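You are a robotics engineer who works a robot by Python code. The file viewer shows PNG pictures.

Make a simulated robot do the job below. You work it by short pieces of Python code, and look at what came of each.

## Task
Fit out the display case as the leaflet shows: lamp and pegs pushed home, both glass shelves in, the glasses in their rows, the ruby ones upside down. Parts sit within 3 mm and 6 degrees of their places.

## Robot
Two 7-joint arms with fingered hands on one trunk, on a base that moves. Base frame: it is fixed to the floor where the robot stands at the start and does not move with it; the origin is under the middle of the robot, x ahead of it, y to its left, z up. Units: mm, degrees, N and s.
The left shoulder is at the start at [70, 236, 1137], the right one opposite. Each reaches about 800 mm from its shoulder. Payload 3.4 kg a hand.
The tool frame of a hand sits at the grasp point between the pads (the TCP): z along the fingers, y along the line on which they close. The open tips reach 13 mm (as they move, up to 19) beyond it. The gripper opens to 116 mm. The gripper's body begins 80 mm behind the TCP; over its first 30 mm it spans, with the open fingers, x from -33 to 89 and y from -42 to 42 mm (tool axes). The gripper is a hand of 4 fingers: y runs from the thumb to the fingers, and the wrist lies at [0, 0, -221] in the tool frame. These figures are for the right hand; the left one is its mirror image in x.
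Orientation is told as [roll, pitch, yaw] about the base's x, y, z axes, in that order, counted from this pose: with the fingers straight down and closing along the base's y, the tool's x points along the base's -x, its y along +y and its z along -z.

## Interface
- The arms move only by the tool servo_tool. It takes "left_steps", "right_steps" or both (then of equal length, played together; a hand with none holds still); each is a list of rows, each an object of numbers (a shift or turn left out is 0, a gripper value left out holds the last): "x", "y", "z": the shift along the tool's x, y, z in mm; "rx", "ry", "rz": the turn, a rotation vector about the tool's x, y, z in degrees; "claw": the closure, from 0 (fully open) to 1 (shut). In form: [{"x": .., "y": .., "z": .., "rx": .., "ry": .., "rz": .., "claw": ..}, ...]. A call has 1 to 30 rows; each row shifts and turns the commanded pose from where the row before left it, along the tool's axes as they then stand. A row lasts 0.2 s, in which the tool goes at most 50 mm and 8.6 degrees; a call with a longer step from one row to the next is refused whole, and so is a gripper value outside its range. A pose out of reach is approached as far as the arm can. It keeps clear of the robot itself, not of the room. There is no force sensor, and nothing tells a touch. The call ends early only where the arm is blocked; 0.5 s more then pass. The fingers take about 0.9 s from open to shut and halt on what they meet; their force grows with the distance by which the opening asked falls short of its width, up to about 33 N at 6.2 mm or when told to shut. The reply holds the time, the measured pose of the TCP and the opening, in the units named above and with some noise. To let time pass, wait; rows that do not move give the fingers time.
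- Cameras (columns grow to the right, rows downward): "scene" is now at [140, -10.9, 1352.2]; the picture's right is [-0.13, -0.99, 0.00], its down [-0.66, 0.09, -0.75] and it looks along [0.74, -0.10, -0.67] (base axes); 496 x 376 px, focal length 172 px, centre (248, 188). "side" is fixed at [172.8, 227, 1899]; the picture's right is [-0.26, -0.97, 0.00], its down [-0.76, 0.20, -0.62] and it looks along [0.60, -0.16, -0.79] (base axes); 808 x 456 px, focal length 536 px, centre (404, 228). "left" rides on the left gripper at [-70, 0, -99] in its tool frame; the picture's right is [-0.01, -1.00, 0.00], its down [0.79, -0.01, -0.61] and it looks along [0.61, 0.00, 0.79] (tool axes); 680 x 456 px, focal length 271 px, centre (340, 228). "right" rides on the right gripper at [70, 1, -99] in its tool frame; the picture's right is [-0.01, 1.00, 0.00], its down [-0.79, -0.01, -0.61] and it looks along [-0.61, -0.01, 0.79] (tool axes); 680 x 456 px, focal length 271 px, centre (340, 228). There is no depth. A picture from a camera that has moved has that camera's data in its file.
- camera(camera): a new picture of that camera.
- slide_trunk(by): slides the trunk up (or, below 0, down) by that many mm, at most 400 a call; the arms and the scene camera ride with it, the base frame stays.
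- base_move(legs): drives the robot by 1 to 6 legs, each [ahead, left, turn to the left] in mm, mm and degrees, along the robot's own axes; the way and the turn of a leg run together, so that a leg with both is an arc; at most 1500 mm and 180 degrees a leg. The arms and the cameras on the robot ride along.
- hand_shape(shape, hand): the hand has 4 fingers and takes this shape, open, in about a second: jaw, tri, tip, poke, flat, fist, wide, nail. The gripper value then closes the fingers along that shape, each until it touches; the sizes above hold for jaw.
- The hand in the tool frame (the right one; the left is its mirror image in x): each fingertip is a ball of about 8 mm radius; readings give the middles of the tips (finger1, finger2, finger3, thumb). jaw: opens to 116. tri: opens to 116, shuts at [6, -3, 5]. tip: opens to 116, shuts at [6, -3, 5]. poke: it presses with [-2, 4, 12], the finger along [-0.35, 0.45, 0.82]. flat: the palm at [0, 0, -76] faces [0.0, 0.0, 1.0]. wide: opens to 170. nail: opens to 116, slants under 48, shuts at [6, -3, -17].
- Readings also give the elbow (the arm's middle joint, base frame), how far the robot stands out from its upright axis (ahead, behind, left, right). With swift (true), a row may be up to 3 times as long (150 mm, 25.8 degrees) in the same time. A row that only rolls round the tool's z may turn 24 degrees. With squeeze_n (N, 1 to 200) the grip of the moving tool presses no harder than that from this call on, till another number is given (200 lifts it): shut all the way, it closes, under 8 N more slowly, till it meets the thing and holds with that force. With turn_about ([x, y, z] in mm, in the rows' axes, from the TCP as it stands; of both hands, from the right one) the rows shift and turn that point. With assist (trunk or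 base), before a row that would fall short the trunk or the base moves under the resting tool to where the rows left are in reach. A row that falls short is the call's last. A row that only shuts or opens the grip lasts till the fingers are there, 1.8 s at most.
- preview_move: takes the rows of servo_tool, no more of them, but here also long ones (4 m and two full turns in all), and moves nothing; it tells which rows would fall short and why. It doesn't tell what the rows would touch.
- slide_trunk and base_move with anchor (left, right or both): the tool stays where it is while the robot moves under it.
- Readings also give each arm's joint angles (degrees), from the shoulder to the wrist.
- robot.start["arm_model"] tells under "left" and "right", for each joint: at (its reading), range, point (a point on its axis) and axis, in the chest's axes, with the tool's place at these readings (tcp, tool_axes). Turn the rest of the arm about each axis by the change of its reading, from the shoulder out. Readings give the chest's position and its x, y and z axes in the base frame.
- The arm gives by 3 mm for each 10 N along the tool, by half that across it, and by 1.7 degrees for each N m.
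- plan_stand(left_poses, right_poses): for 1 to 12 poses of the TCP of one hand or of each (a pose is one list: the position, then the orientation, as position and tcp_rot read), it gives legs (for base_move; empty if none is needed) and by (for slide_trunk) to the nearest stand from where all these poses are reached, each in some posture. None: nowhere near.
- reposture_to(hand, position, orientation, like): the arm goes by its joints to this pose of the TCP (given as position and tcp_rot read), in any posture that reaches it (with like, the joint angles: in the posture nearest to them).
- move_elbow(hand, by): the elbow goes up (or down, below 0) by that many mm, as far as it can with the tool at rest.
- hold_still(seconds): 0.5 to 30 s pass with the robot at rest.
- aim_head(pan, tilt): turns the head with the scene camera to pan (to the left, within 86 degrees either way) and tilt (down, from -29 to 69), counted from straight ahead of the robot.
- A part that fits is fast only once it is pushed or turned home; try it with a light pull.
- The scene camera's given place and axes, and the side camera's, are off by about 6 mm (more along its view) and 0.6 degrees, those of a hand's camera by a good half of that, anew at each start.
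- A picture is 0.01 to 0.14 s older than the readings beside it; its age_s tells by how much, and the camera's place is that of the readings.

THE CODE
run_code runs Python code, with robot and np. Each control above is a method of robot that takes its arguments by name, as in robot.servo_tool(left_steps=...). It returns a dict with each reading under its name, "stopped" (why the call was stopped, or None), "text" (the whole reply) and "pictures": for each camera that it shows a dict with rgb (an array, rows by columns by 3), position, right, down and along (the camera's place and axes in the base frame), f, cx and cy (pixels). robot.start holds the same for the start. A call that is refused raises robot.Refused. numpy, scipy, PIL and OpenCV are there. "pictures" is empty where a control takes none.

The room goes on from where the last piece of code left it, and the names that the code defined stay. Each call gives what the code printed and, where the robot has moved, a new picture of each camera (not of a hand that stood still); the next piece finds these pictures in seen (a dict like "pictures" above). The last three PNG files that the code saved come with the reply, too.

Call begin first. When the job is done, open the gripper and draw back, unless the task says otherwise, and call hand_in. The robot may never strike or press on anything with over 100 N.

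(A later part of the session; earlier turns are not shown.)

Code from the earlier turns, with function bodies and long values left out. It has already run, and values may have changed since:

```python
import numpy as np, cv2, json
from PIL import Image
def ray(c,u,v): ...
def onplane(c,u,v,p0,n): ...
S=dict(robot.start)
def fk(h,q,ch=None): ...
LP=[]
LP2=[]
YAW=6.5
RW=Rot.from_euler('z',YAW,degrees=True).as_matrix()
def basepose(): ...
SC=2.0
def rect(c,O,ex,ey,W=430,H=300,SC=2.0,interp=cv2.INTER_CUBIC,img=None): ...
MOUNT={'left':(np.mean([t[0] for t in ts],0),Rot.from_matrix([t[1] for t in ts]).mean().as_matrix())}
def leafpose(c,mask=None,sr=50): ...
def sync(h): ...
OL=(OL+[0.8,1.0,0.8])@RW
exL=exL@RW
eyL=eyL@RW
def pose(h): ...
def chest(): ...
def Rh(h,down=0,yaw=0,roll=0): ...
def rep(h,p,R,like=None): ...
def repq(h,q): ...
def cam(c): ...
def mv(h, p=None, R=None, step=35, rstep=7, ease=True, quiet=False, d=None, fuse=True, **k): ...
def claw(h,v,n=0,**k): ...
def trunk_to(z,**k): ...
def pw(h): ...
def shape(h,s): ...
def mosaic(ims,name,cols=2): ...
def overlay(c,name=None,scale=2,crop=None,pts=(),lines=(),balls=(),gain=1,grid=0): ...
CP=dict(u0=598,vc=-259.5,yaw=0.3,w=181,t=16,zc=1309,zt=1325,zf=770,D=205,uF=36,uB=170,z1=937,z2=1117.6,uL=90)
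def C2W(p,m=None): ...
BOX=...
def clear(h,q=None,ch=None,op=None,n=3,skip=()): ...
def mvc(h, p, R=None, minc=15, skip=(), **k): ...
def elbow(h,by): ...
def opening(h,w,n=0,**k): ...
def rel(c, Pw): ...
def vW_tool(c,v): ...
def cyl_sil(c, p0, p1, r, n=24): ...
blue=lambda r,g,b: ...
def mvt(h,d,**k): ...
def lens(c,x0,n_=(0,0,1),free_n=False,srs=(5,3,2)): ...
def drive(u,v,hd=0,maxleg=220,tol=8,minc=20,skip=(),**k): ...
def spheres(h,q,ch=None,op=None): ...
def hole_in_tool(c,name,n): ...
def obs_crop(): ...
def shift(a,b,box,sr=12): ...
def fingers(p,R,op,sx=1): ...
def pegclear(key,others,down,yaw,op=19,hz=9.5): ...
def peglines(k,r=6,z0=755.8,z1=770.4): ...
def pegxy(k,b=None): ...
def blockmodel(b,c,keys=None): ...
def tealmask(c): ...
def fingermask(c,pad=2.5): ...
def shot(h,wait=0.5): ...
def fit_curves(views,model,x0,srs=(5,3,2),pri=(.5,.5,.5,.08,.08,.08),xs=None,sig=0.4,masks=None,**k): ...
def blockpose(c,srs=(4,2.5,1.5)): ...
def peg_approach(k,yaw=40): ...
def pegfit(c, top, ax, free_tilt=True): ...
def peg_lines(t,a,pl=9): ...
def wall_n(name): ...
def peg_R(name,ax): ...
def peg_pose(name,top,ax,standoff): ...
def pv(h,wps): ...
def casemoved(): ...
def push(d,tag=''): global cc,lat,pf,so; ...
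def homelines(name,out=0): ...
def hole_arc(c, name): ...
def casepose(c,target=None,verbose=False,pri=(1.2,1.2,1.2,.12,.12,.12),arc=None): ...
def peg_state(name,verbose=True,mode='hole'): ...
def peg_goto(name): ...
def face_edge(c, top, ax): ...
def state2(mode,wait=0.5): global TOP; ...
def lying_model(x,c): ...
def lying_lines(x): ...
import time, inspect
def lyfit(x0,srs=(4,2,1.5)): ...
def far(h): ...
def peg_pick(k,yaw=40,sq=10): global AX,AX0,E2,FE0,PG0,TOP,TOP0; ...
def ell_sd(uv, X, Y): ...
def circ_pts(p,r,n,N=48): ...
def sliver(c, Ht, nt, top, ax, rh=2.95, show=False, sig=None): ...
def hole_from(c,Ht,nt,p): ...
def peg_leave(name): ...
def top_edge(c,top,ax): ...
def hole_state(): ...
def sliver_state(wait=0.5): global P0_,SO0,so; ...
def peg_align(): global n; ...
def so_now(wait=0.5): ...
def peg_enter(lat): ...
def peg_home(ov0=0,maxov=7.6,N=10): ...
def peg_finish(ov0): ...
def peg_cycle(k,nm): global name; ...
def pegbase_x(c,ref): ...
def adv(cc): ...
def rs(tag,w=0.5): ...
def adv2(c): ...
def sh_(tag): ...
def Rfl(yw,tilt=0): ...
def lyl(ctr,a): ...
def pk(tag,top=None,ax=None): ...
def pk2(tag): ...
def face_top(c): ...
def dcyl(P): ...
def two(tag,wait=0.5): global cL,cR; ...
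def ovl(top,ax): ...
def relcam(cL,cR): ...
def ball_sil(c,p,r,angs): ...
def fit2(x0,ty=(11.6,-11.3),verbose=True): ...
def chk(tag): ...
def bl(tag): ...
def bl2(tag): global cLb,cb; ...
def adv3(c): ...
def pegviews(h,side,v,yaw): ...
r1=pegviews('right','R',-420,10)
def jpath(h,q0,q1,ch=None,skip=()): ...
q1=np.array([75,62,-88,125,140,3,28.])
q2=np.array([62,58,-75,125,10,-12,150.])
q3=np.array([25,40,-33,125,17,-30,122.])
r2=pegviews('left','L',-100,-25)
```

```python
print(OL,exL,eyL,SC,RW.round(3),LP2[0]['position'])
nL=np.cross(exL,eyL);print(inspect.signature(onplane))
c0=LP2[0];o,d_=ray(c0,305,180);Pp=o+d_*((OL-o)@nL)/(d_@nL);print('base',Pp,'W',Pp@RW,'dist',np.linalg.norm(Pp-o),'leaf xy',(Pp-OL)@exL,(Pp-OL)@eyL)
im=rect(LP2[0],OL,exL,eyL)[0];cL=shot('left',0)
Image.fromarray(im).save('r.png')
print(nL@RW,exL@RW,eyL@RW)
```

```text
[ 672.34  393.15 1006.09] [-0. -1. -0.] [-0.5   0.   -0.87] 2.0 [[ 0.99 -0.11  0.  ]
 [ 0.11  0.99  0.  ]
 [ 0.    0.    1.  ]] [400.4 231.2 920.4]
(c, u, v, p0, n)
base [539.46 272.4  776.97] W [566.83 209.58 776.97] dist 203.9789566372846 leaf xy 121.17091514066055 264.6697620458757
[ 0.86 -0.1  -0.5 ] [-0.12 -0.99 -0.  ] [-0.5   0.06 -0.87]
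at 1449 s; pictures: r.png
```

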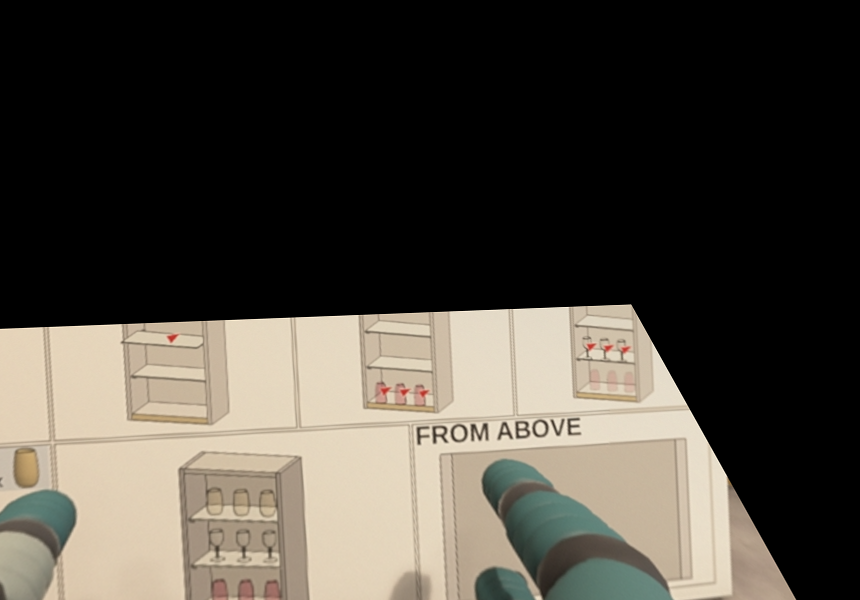

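```python
import inspect
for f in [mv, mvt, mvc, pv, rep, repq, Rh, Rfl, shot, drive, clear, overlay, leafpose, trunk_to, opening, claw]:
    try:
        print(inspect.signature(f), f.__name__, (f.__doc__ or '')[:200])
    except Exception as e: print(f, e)
print(BOX)
print(pw('left'), pw('right'))
print(basepose(), chest())
cs=shot('scene'); overlay(cs,'scene.png',scale=2)
c2=cam('side'); overlay(c2,'side.png',scale=1.5)
```

```text
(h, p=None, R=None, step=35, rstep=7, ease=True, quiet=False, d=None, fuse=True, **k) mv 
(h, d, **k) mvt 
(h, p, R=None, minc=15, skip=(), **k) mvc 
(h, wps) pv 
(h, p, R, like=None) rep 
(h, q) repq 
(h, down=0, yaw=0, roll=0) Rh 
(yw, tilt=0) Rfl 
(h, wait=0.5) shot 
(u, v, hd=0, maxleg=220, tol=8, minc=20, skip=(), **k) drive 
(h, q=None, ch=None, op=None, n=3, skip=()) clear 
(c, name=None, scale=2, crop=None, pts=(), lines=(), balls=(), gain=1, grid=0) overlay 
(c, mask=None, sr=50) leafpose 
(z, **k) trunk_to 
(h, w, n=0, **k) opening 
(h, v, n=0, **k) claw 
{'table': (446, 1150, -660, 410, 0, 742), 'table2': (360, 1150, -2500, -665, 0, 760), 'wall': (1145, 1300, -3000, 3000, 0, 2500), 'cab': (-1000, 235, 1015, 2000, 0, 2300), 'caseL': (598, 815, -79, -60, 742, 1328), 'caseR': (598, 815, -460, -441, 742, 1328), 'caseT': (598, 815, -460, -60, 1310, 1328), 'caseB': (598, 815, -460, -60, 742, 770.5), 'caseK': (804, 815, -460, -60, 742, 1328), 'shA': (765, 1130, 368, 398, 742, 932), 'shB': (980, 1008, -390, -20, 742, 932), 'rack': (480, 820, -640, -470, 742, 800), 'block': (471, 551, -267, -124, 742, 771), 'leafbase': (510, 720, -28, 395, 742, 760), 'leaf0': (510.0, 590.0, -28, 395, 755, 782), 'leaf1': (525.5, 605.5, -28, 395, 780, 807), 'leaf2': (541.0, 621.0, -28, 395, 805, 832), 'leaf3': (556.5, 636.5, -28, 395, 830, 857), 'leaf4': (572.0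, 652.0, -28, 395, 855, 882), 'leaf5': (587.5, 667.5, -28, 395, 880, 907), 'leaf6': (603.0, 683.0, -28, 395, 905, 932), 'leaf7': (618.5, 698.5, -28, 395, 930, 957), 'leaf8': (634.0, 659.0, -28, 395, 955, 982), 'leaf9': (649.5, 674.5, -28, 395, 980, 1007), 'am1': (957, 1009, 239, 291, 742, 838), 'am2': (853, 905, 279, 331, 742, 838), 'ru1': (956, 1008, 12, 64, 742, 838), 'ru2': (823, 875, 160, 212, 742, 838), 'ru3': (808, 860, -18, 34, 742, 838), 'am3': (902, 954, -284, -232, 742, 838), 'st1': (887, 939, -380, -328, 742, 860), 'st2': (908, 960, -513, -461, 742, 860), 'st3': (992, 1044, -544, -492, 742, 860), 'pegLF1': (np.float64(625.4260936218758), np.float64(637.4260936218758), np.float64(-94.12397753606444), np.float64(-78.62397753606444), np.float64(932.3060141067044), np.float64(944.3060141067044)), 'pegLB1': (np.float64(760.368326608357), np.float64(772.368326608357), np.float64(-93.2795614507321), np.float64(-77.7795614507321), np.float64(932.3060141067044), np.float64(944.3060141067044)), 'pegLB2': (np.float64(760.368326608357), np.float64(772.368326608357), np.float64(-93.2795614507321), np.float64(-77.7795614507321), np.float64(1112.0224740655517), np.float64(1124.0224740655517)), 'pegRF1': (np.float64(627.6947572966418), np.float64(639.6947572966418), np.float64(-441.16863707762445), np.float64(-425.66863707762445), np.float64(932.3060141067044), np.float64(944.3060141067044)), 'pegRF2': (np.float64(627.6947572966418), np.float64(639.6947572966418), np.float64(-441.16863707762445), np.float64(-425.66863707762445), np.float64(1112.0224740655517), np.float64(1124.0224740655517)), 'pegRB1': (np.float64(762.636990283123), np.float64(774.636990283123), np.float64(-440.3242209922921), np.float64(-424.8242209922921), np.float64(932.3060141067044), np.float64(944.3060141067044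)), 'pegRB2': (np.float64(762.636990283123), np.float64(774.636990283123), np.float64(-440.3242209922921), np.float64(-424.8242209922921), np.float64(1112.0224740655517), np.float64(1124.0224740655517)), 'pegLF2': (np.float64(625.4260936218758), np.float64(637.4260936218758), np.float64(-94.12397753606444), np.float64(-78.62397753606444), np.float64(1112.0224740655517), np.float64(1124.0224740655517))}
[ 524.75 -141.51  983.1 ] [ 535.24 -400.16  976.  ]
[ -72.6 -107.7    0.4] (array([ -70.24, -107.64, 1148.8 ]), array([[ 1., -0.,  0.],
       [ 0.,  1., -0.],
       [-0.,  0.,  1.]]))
at 1449 s; pictures: scene, side, scene.png, side.png
```

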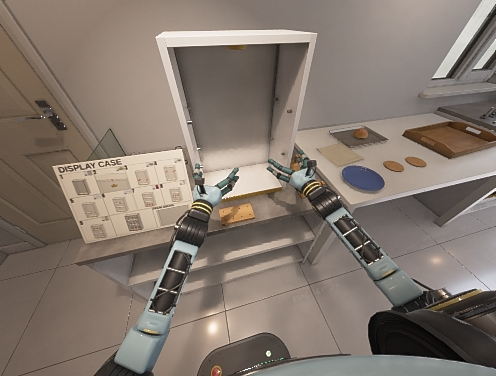

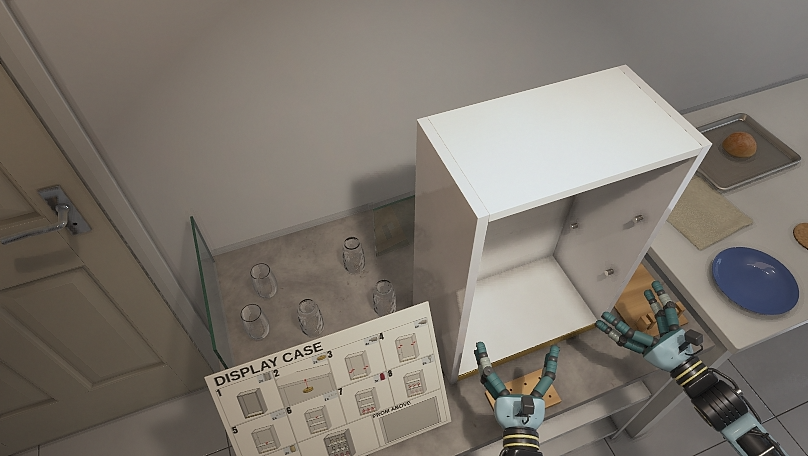

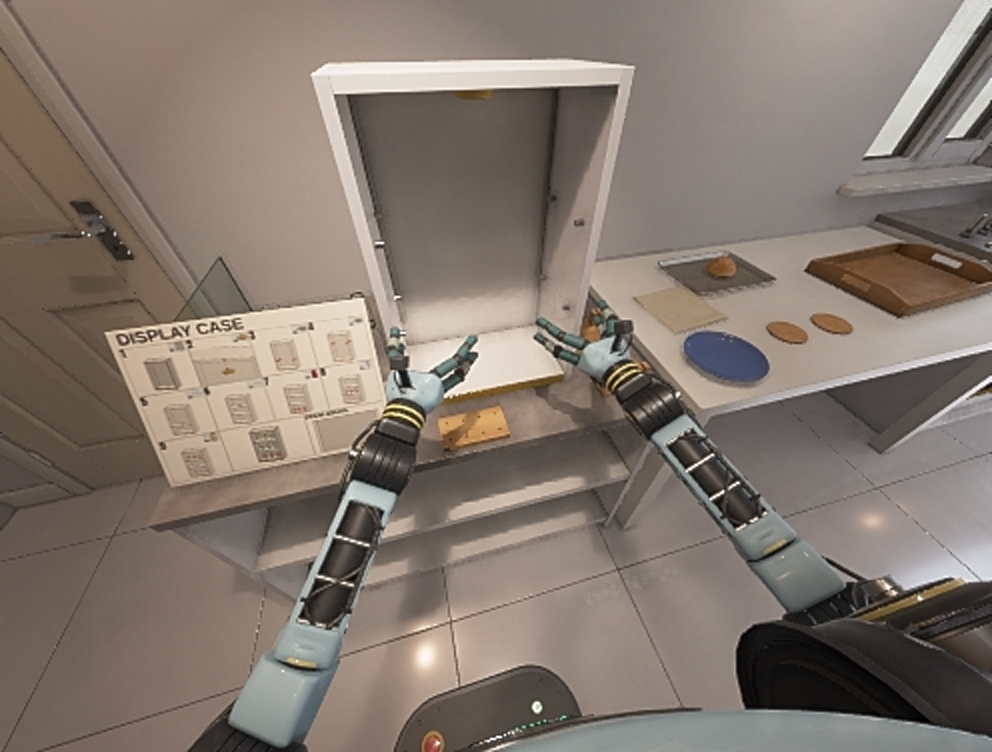

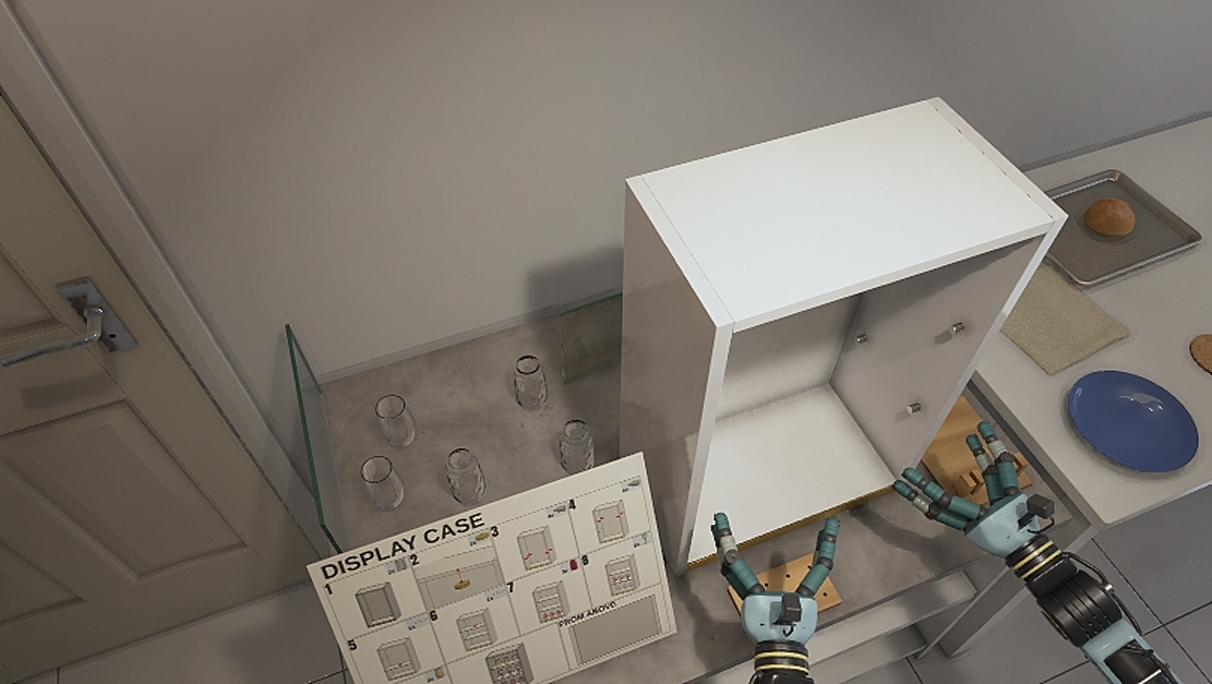

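```python
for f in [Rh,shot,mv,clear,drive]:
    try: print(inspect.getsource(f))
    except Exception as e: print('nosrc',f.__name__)
print(OL,exL,eyL, YAW)
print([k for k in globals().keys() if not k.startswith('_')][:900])
print(MOUNT)
c=LP2[0]
print({k:(v if k!='rgb' else v.shape) for k,v in c.items()})
overlay(c,'lp.png',scale=1.6)
```

```text
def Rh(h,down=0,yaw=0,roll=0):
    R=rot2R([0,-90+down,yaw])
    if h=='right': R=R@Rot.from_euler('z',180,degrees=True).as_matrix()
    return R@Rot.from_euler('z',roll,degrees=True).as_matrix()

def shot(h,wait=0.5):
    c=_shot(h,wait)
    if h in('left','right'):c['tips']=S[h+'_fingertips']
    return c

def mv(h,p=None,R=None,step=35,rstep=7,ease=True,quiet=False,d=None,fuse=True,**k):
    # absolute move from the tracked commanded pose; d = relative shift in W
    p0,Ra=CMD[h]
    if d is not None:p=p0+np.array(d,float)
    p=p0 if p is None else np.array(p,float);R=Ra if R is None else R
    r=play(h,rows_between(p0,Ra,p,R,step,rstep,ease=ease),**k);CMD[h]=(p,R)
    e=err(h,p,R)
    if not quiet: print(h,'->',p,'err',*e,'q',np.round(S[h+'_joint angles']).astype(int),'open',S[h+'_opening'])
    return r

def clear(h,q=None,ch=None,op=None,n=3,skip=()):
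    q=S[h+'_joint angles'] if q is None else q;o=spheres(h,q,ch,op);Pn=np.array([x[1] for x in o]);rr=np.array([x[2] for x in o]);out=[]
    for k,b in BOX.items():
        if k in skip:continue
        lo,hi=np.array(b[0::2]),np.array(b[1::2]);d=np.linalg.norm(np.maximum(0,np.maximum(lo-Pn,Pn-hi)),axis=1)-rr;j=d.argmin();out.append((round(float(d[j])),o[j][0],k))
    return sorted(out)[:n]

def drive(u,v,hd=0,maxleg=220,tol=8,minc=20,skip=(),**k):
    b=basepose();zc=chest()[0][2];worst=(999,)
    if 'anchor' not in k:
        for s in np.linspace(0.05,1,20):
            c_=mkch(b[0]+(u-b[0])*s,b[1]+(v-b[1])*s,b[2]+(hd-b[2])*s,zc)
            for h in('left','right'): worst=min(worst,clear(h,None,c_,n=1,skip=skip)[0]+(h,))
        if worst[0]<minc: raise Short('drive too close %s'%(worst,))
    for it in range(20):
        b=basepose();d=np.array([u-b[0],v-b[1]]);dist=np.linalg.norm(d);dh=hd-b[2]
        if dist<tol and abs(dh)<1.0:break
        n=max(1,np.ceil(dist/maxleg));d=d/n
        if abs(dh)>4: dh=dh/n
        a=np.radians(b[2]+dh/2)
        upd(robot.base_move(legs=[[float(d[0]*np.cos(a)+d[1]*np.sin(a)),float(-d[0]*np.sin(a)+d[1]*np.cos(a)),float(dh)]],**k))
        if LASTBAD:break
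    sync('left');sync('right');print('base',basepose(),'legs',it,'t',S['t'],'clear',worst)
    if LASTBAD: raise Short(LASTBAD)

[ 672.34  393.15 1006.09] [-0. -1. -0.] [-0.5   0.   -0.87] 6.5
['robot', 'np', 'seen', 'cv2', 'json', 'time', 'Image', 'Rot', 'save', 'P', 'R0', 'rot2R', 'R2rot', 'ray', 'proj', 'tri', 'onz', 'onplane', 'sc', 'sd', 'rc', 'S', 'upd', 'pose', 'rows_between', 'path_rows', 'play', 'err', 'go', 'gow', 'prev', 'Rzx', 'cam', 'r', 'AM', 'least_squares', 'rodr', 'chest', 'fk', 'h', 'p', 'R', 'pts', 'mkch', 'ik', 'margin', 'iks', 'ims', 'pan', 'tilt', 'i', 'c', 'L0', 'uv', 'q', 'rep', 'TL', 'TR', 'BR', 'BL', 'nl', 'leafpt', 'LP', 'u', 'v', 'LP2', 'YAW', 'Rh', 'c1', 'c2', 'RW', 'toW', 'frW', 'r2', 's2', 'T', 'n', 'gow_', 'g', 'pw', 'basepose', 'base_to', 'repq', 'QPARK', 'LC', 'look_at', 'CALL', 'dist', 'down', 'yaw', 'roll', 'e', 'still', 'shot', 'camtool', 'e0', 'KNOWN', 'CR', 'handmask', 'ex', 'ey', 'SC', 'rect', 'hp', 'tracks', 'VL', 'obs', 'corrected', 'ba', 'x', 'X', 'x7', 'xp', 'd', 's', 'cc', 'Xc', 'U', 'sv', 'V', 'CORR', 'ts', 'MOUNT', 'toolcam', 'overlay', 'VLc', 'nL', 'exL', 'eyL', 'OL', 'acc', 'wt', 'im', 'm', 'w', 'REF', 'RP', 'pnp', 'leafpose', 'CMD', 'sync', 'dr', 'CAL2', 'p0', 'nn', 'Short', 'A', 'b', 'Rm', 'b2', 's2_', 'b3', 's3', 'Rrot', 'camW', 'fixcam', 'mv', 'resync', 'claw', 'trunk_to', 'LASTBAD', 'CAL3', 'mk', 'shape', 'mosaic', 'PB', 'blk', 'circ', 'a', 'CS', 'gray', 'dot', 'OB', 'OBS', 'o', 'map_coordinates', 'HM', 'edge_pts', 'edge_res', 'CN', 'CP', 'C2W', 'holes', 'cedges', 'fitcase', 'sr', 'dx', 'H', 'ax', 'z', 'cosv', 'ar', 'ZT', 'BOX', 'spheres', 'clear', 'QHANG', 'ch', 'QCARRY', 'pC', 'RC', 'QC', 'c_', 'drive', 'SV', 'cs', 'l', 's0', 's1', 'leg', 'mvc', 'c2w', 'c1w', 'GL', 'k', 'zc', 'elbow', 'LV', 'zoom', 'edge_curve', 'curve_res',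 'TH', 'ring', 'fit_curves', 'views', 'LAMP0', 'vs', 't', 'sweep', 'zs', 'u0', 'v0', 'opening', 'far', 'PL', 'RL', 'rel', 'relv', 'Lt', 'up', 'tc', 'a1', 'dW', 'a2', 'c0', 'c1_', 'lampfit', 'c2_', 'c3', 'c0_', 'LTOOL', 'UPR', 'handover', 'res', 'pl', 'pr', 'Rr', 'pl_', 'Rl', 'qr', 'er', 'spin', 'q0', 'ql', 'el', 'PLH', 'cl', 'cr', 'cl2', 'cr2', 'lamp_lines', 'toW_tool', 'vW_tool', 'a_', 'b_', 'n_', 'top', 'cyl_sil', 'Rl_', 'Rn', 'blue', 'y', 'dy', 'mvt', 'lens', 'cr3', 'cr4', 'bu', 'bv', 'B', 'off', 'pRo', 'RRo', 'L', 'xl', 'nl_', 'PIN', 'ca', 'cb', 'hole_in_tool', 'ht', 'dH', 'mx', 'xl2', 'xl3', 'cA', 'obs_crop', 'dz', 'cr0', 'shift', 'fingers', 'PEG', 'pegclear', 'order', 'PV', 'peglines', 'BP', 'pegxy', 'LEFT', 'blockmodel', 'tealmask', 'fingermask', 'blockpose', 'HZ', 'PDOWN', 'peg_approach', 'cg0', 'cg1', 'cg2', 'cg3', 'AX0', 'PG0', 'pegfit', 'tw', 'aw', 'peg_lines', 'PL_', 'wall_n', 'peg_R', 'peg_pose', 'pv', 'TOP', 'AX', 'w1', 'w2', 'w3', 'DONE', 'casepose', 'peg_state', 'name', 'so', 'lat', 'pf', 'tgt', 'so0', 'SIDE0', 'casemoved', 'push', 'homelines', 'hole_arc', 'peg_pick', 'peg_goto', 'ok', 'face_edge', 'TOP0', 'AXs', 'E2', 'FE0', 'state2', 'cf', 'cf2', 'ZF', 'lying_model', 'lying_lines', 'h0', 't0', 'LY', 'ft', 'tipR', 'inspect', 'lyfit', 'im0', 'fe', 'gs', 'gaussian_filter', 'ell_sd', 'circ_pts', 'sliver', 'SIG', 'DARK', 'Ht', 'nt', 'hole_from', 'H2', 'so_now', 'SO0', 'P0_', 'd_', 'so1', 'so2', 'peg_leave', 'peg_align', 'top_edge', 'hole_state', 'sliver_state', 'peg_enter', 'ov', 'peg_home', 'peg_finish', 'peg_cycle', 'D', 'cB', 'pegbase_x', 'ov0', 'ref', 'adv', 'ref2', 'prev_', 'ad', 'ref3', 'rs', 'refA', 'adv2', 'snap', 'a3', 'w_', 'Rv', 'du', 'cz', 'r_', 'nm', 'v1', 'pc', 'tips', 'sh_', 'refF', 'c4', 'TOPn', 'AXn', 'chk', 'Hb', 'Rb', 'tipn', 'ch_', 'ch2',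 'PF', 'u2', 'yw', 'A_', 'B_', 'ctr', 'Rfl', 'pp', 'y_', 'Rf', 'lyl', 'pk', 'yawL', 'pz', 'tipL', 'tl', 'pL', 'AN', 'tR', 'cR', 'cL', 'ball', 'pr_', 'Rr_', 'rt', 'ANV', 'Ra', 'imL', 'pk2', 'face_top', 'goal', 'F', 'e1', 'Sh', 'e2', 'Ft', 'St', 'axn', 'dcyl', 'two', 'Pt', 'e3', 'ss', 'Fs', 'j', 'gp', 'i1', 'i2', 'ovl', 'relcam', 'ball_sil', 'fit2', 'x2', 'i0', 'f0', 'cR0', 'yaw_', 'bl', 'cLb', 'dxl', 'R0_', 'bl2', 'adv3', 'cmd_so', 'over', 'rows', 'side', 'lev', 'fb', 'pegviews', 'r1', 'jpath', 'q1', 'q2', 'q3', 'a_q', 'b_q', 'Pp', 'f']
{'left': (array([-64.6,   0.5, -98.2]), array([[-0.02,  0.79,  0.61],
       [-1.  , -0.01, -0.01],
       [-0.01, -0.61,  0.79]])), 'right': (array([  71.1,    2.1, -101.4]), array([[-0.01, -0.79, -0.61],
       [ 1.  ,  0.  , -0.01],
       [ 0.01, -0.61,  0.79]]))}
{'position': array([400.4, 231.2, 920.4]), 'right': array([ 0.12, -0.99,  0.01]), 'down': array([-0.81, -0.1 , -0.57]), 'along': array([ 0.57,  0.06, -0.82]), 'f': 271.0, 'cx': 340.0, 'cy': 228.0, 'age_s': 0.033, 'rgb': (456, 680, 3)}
at 1449 s; pictures: lp.png
```

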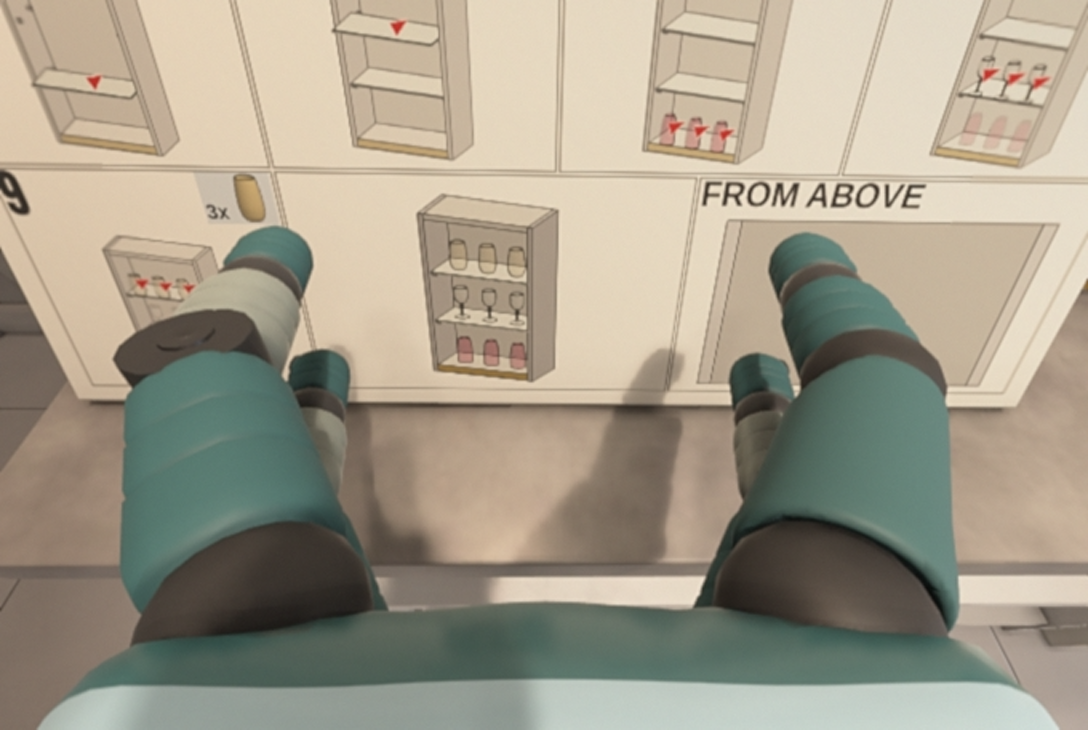

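```python
sync('left');sync('right')
mvc('left',[480,-60,985],Rh('left',10,-10))
mvc('left',[470,207,900],Rh('left',25,0))
mvc('left',[470,207,835],Rh('left',30,0),minc=10)
c=shot('left');cl,e,n=leafpose(c);print(e,n,cl['position']-c['position'])
PC=OL+186*exL+246*eyL;print(PC)
overlay(c,'a.png',scale=1.5,pts=[PC])
```

```text
left -> [480. -60. 985.] err [ 0.2 -0.8  1.6] [-0.12  0.22 -0.09] q [  2  -2 -29 122 -26 -48 111] open 115.5
   clear [(105, 'tip', 'leaf5'), (109, 'tip', 'leaf4'), (109, 'tip', 'leaf6')] elbow [ 28. 106. 877.]
left -> [470. 207. 900.] err [ 0.8 -3.3 -0.4] [-0.25  0.1  -0.04] q [-10  28   3 124  14 -48 107] open 115.5
   clear [(82, 'tip', 'leaf2'), (86, 'tip', 'leaf3'), (87, 'tip', 'leaf1')] elbow [-20. 259. 906.]
left -> [470. 207. 835.] err [ 0.3 -1.4 -1.2] [-0.25  0.1  -0.03] q [-10  26   0 116  13 -44 105] open 115.5
   clear [(49, 'tip', 'leaf0'), (52, 'tip', 'leaf1'), (53, 'tip', 'leaf2')] elbow [-22. 251. 905.]
0.0718772985409433 26 [ 0.11 -1.02  0.24]
[548.65 207.54 793.11]
at 1457 s; pictures: scene, left, side, a.png
```

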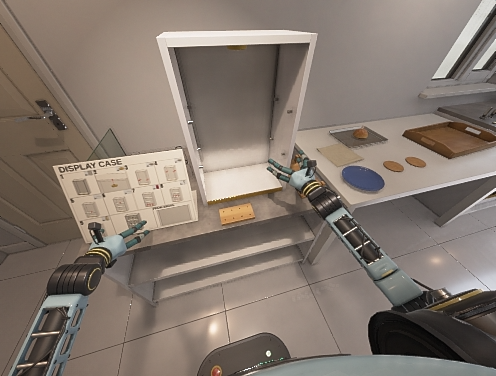

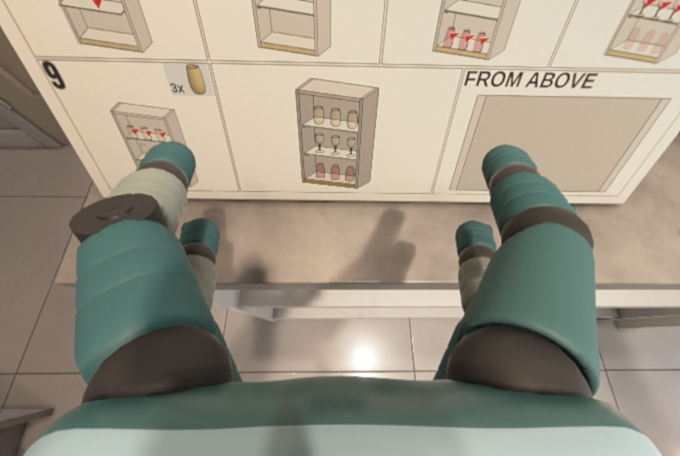

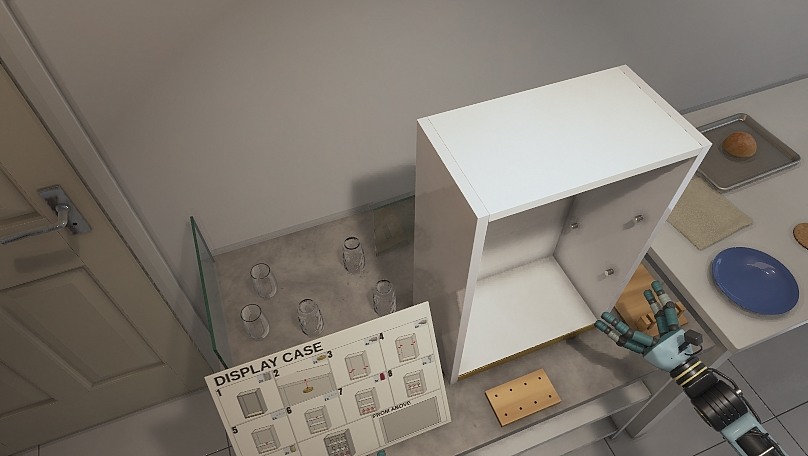

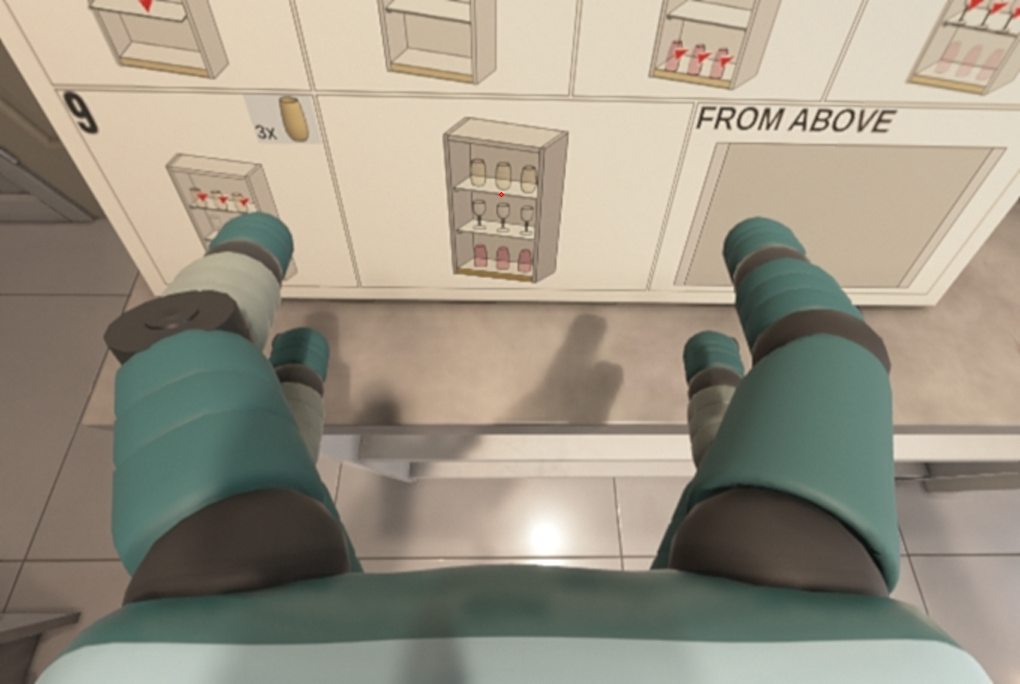

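```python
shape('left','wide')
print(S['left_fingertips'])
nLf=np.array([-0.866,0,0.5])
def tipsW(h):
    t=S[h+'_fingertips']
    return np.array([np.array(v,float)@RW for v in (t.values() if isinstance(t,dict) else t)])
print(tipsW('left'), rel if False else '')
mv('left',[505,207,795],Rh('left',30,0),step=15)
T_=tipsW('left');print('tip clearance to leaflet',(T_-OL)@nLf-8,'table',T_[:,2]-8-743)
c=shot('left');overlay(c,'a.png',scale=1.5,pts=[PC])
```

```text
left wide open 170.0 [[-19.2, 92.9, -13.1], [19.5, 93.8, -13.0], [19.8, -93.6, -13.4], [-19.4, -93.4, -13.1]]
[[-19.2, 92.9, -13.1], [19.5, 93.8, -13.0], [19.8, -93.6, -13.4], [-19.4, -93.4, -13.1]]
[[ -8.56  94.48 -13.1 ]
 [ 29.99  90.99 -13.  ]
 [  9.08 -95.24 -13.4 ]
 [-29.85 -90.6  -13.1 ]] 
left -> [505. 207. 795.] err [-0.4 -2.2 -0.3] [-0.25  0.1  -0.13] q [ -3  24  -4 103  12 -38 104] open 170.0
tip clearance to leaflet [71.53 38.83 57.12 90.5 ] table [-764.5 -764.5 -765.  -764.1]
at 1460 s; pictures: scene, left, side, a.png
```

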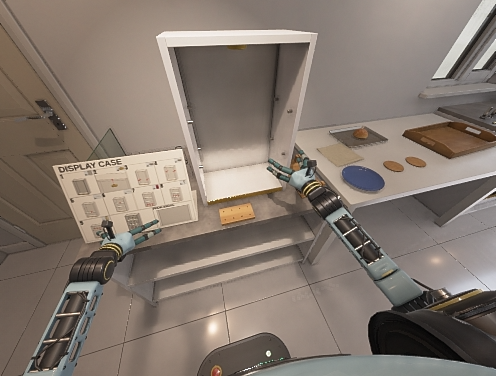

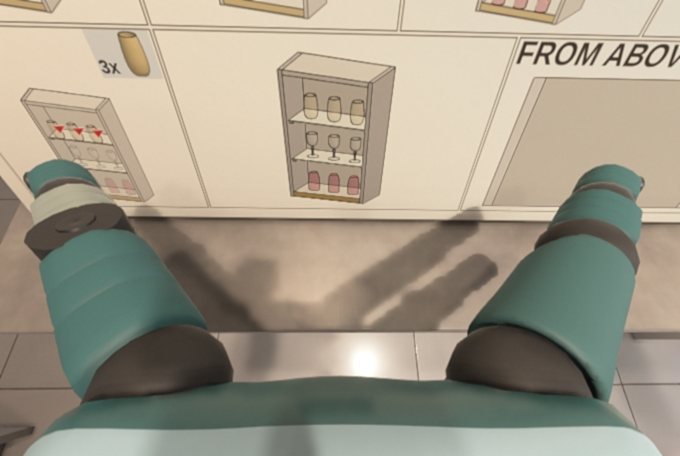

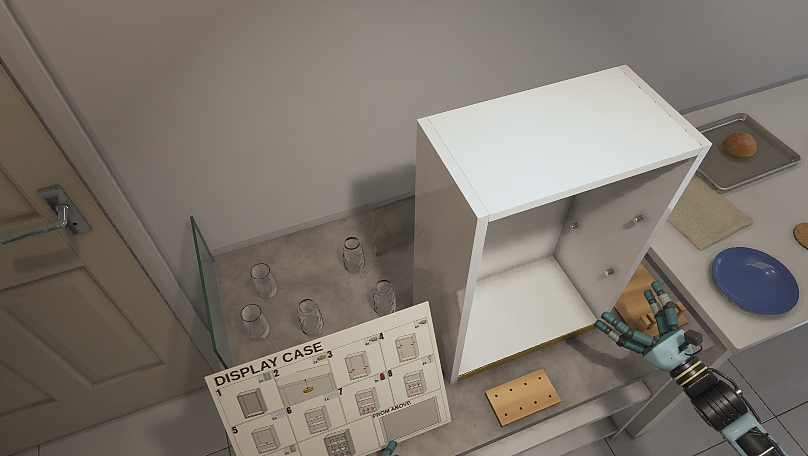

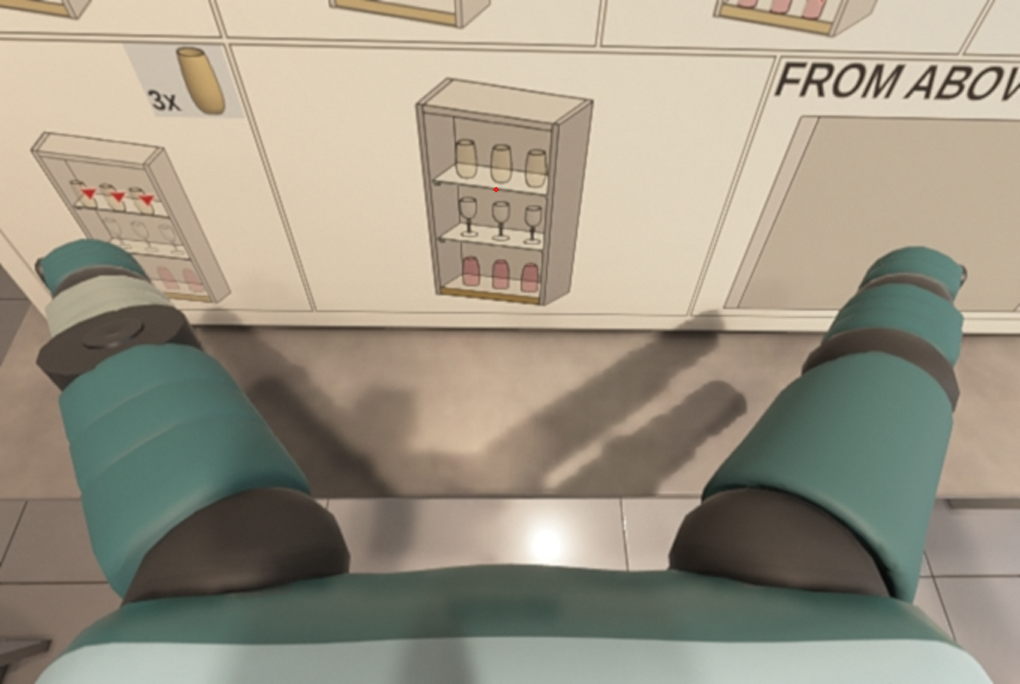

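```python
def tipsW(h):
    p,R=pose(h);return p+np.array(S[h+'_fingertips'],float)@R.T
print(pose('left'))
mv('left',[526,207,779],Rh('left',30,0),step=10)
T_=tipsW('left');print('tip clearance to leaflet',(T_-OL)@nLf-8,'table',T_[:,2]-8-743)
LF=[]
for d in [(0,0,0),(0,4.3,0),(1,8.1,2),(1,-3.7,2),(0,-8.2,0.5),(2,-8,4),(2,0,4),(2,6,4)]:
    mv('left',np.array([526,207,779.])+d,quiet=True)
    LF.append(shot('left'));LF.append(shot('left',0.5))
overlay(LF[0],'a.png',scale=4,crop=(240,20,440,240))
```

```text
(array([504.54, 204.  , 794.8 ]), array([[-0.5 ,  0.  ,  0.87],
       [-0.  ,  1.  , -0.  ],
       [-0.87, -0.  , -0.5 ]]))
left -> [526. 207. 779.] err [-0.7 -1.9 -1.1] [-0.35  0.2  -0.21] q [  1  23  -6  96  12 -35 103] open 170.0
tip clearance to leaflet [18.09 18.23 19.9  18.86] table [49.61 16.77 18.02 50.83]
at 1474 s; pictures: scene, left, side, a.png
```

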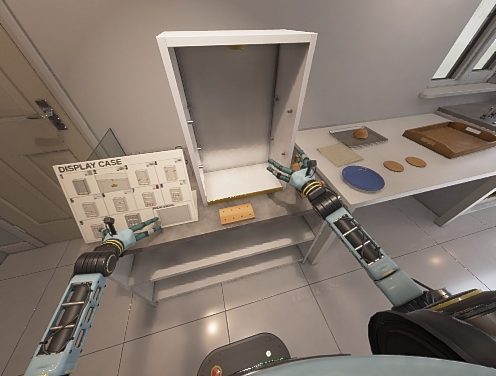

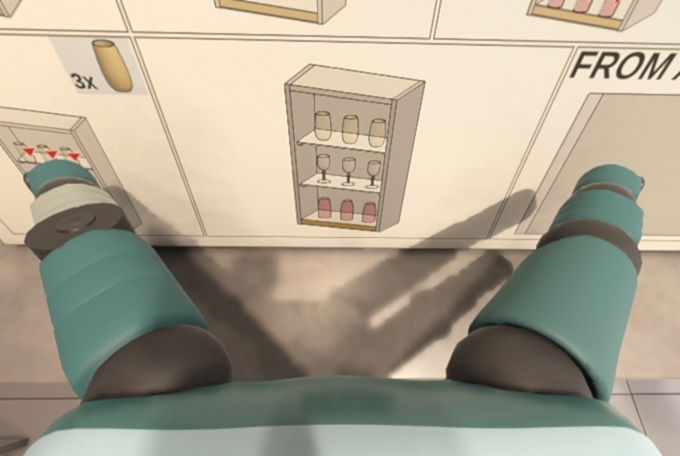

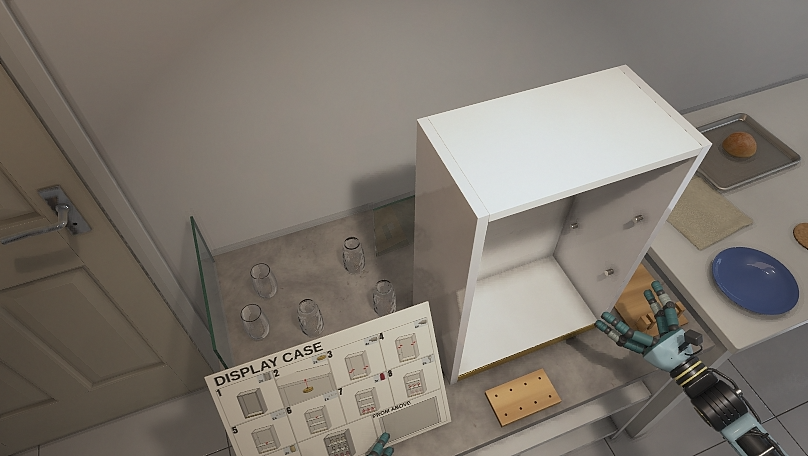

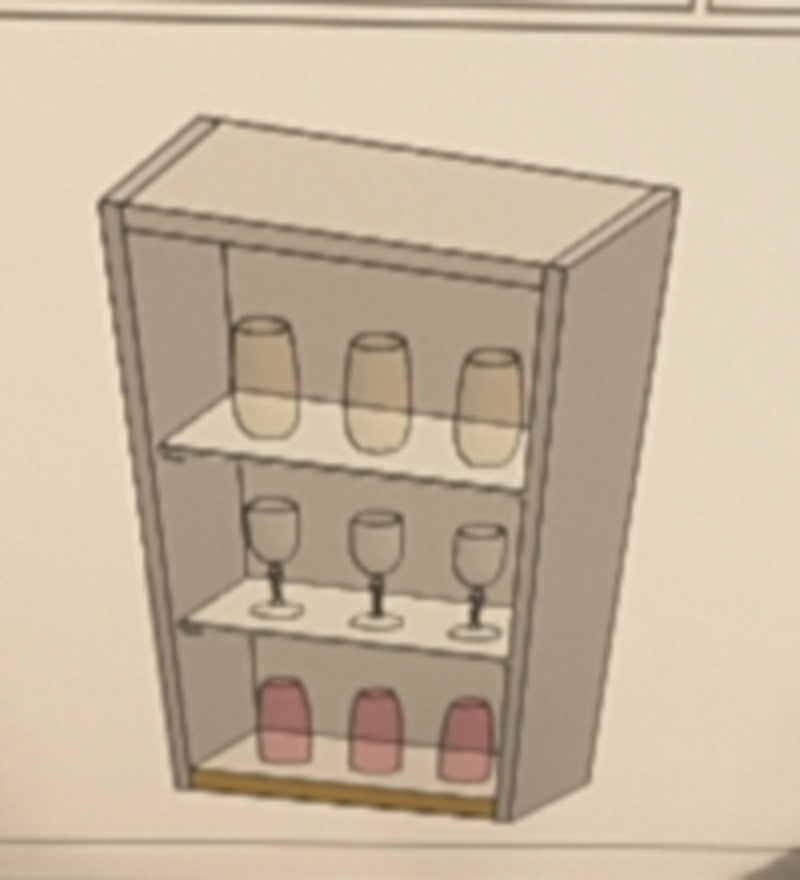

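```python
LG={}
base_p=np.array([526,207,779.]);upL=-eyL
def around(p,key):
    LG[key]=[]
    mv('left',p,quiet=True,step=25)
    for d in [(0,0,0),(0,3.3,0),(1,-3.7,2),(1,2,3)]:
        mv('left',p+d,quiet=True);LG[key].append(shot('left'))
    T_=tipsW('left');print(key,'tip clearance',((T_-OL)@nLf-8).min().round(1))
mv('left',base_p+nLf*6,quiet=True)
around(base_p+nLf*4+[0,115,0],9)
pU=base_p+nLf*4+upL*84
around(pU+[0,130,0],5)
around(pU+[0,35,0],6)
around(pU+[0,-65,0],7)
around(pU+[0,-165,0],8)
mv('left',d=nLf*70)
shape('left','jaw')
mosaic([LG[k][0]['rgb'] for k in (5,6,7,8)],'m.png') if False else None
Image.fromarray(np.vstack([np.hstack([LG[5][0]['rgb'],LG[6][0]['rgb']]),np.hstack([LG[7][0]['rgb'],LG[8][0]['rgb']])])).save('m.png')
```

```text
9 tip clearance 23.6
5 tip clearance 21.6
6 tip clearance 22.2
7 tip clearance 22.9
8 tip clearance 23.0
left -> [504.99  43.87 891.7 ] err [-0.4 -1.7  0.9] [-0.2   0.2  -0.05] q [  9  12 -24 115 -12 -65 119] open 170.0
left jaw open 115.4 [[-18.7, 66.6, 3.8], [18.9, 67.2, 4.3], [18.6, -66.4, 4.5], [-18.8, -66.7, 3.9]]
at 1509 s; pictures: scene, left, side, m.png
```

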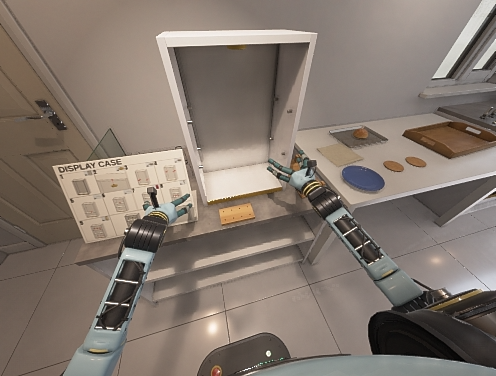

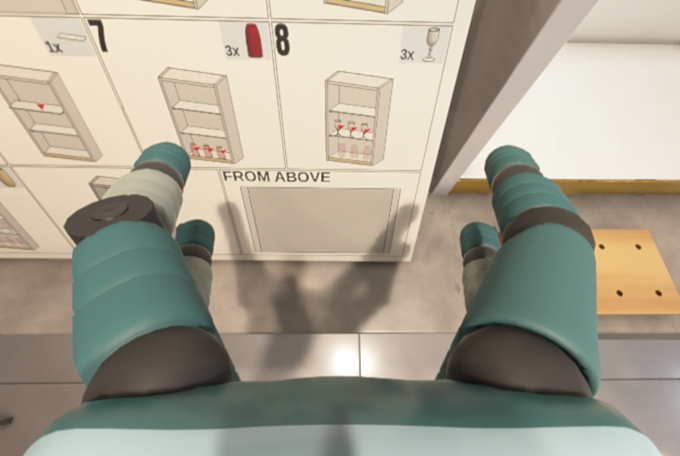

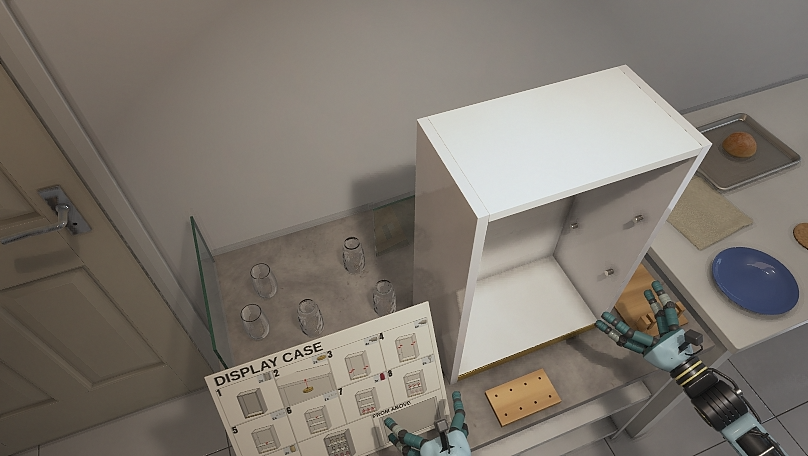

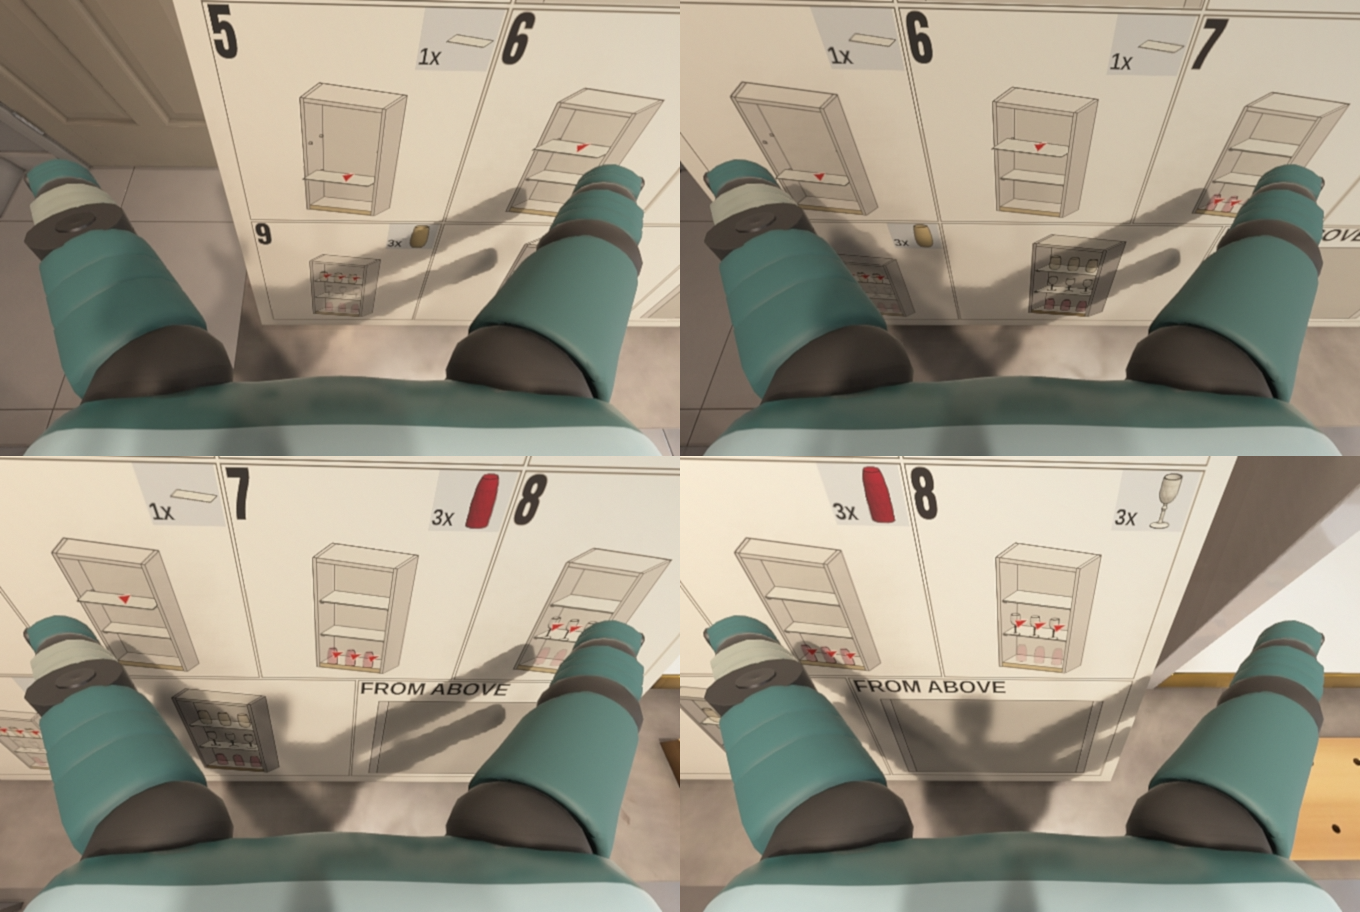

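```python
def stack(cs,x0,y0,W,H,sc=12):
    O=OL+x0*exL+y0*eyL
    ims=[rect(c,O,exL,eyL,W=W,H=H,SC=sc,img=c['rgb'].astype(np.float32))[0] for c in cs]
    def g(a):
        a=a.mean(2);return (cv2.GaussianBlur(a,(0,0),2)/cv2.GaussianBlur(a,(0,0),30)).astype(np.float32)
    ref=g(ims[0]);out=None
    for it in range(2):
        al=[]
        for im in ims:
            sh,_=cv2.phaseCorrelate(ref-1,g(im)-1);Hm=np.array([[1,0,sh[0]],[0,1,sh[1]],[0,0,1]],np.float32)
            cc,Hm=cv2.findTransformECC(ref,g(im),Hm,cv2.MOTION_HOMOGRAPHY,(3,60,1e-6),None,1)
            al.append(cv2.warpPerspective(im,Hm,im.shape[1::-1],flags=cv2.INTER_CUBIC|cv2.WARP_INVERSE_MAP,borderMode=cv2.BORDER_REPLICATE))
        out=np.mean(al,0);ref=g(out)
    return out
FIN=stack(LF,150,203,76,88)
def sharp(a,s=4,k=1.2): return np.clip(a+k*(a-cv2.GaussianBlur(a,(0,0),s)),0,255).astype(np.uint8)
overlay(dict(rgb=sharp(FIN)),'fin.png',scale=1,grid=50);print(FIN.shape)
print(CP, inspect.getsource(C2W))
```

```text
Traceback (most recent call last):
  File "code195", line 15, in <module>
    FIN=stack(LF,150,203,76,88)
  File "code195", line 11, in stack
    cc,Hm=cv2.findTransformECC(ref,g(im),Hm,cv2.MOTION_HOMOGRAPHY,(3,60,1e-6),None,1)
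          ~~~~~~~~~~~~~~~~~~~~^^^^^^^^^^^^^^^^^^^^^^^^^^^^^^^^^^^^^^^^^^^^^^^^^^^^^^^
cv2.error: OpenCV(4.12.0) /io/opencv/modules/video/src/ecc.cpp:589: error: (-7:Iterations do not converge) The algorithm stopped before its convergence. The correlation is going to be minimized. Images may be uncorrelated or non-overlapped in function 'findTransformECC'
at 1509 s; pictures: none, as the robot has not moved
```

```python
def stack(cs,x0,y0,W,H,sc=12):
    O=OL+x0*exL+y0*eyL
    ims=[rect(c,O,exL,eyL,W=W,H=H,SC=sc,img=c['rgb'].astype(np.float32))[0] for c in cs]
    def g(a):
        a=a.mean(2);return (100*(cv2.GaussianBlur(a,(0,0),3)/cv2.GaussianBlur(a,(0,0),30)-1)).astype(np.float32)
    ref=g(ims[0]);out=None
    for it in range(2):
        al=[]
        for im in ims:
            G=g(im);m=50;s=cv2.matchTemplate(G,ref[m:-m,m:-m],cv2.TM_CCOEFF_NORMED);_,mx,_,(a,b)=cv2.minMaxLoc(s)
            Hm=np.array([[1,0,a-m],[0,1,b-m],[0,0,1]],np.float32)
            cc,Hm=cv2.findTransformECC(ref,G,Hm,cv2.MOTION_HOMOGRAPHY,(3,60,1e-6),None,1)
            al.append(cv2.warpPerspective(im,Hm,im.shape[1::-1],flags=cv2.INTER_CUBIC|cv2.WARP_INVERSE_MAP,borderMode=cv2.BORDER_REPLICATE))
        out=np.mean(al,0);ref=g(out)
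    return out
FIN=stack(LF,150,203,76,88)
def sharp(a,s=4,k=1.2): return np.clip(a+k*(a-cv2.GaussianBlur(a,(0,0),s)),0,255).astype(np.uint8)
overlay(dict(rgb=sharp(FIN)),'fin.png',scale=1,grid=50);print(FIN.shape)
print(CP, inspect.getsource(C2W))
```

```text
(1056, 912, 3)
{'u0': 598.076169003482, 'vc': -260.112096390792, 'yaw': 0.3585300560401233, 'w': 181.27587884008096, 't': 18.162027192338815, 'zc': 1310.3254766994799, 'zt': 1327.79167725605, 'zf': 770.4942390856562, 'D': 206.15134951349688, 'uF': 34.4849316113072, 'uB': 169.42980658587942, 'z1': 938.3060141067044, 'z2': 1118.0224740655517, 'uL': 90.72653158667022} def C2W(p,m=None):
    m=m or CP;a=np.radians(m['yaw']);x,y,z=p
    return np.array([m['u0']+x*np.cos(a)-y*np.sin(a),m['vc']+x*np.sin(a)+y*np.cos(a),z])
at 1509 s; pictures: fin.png
```

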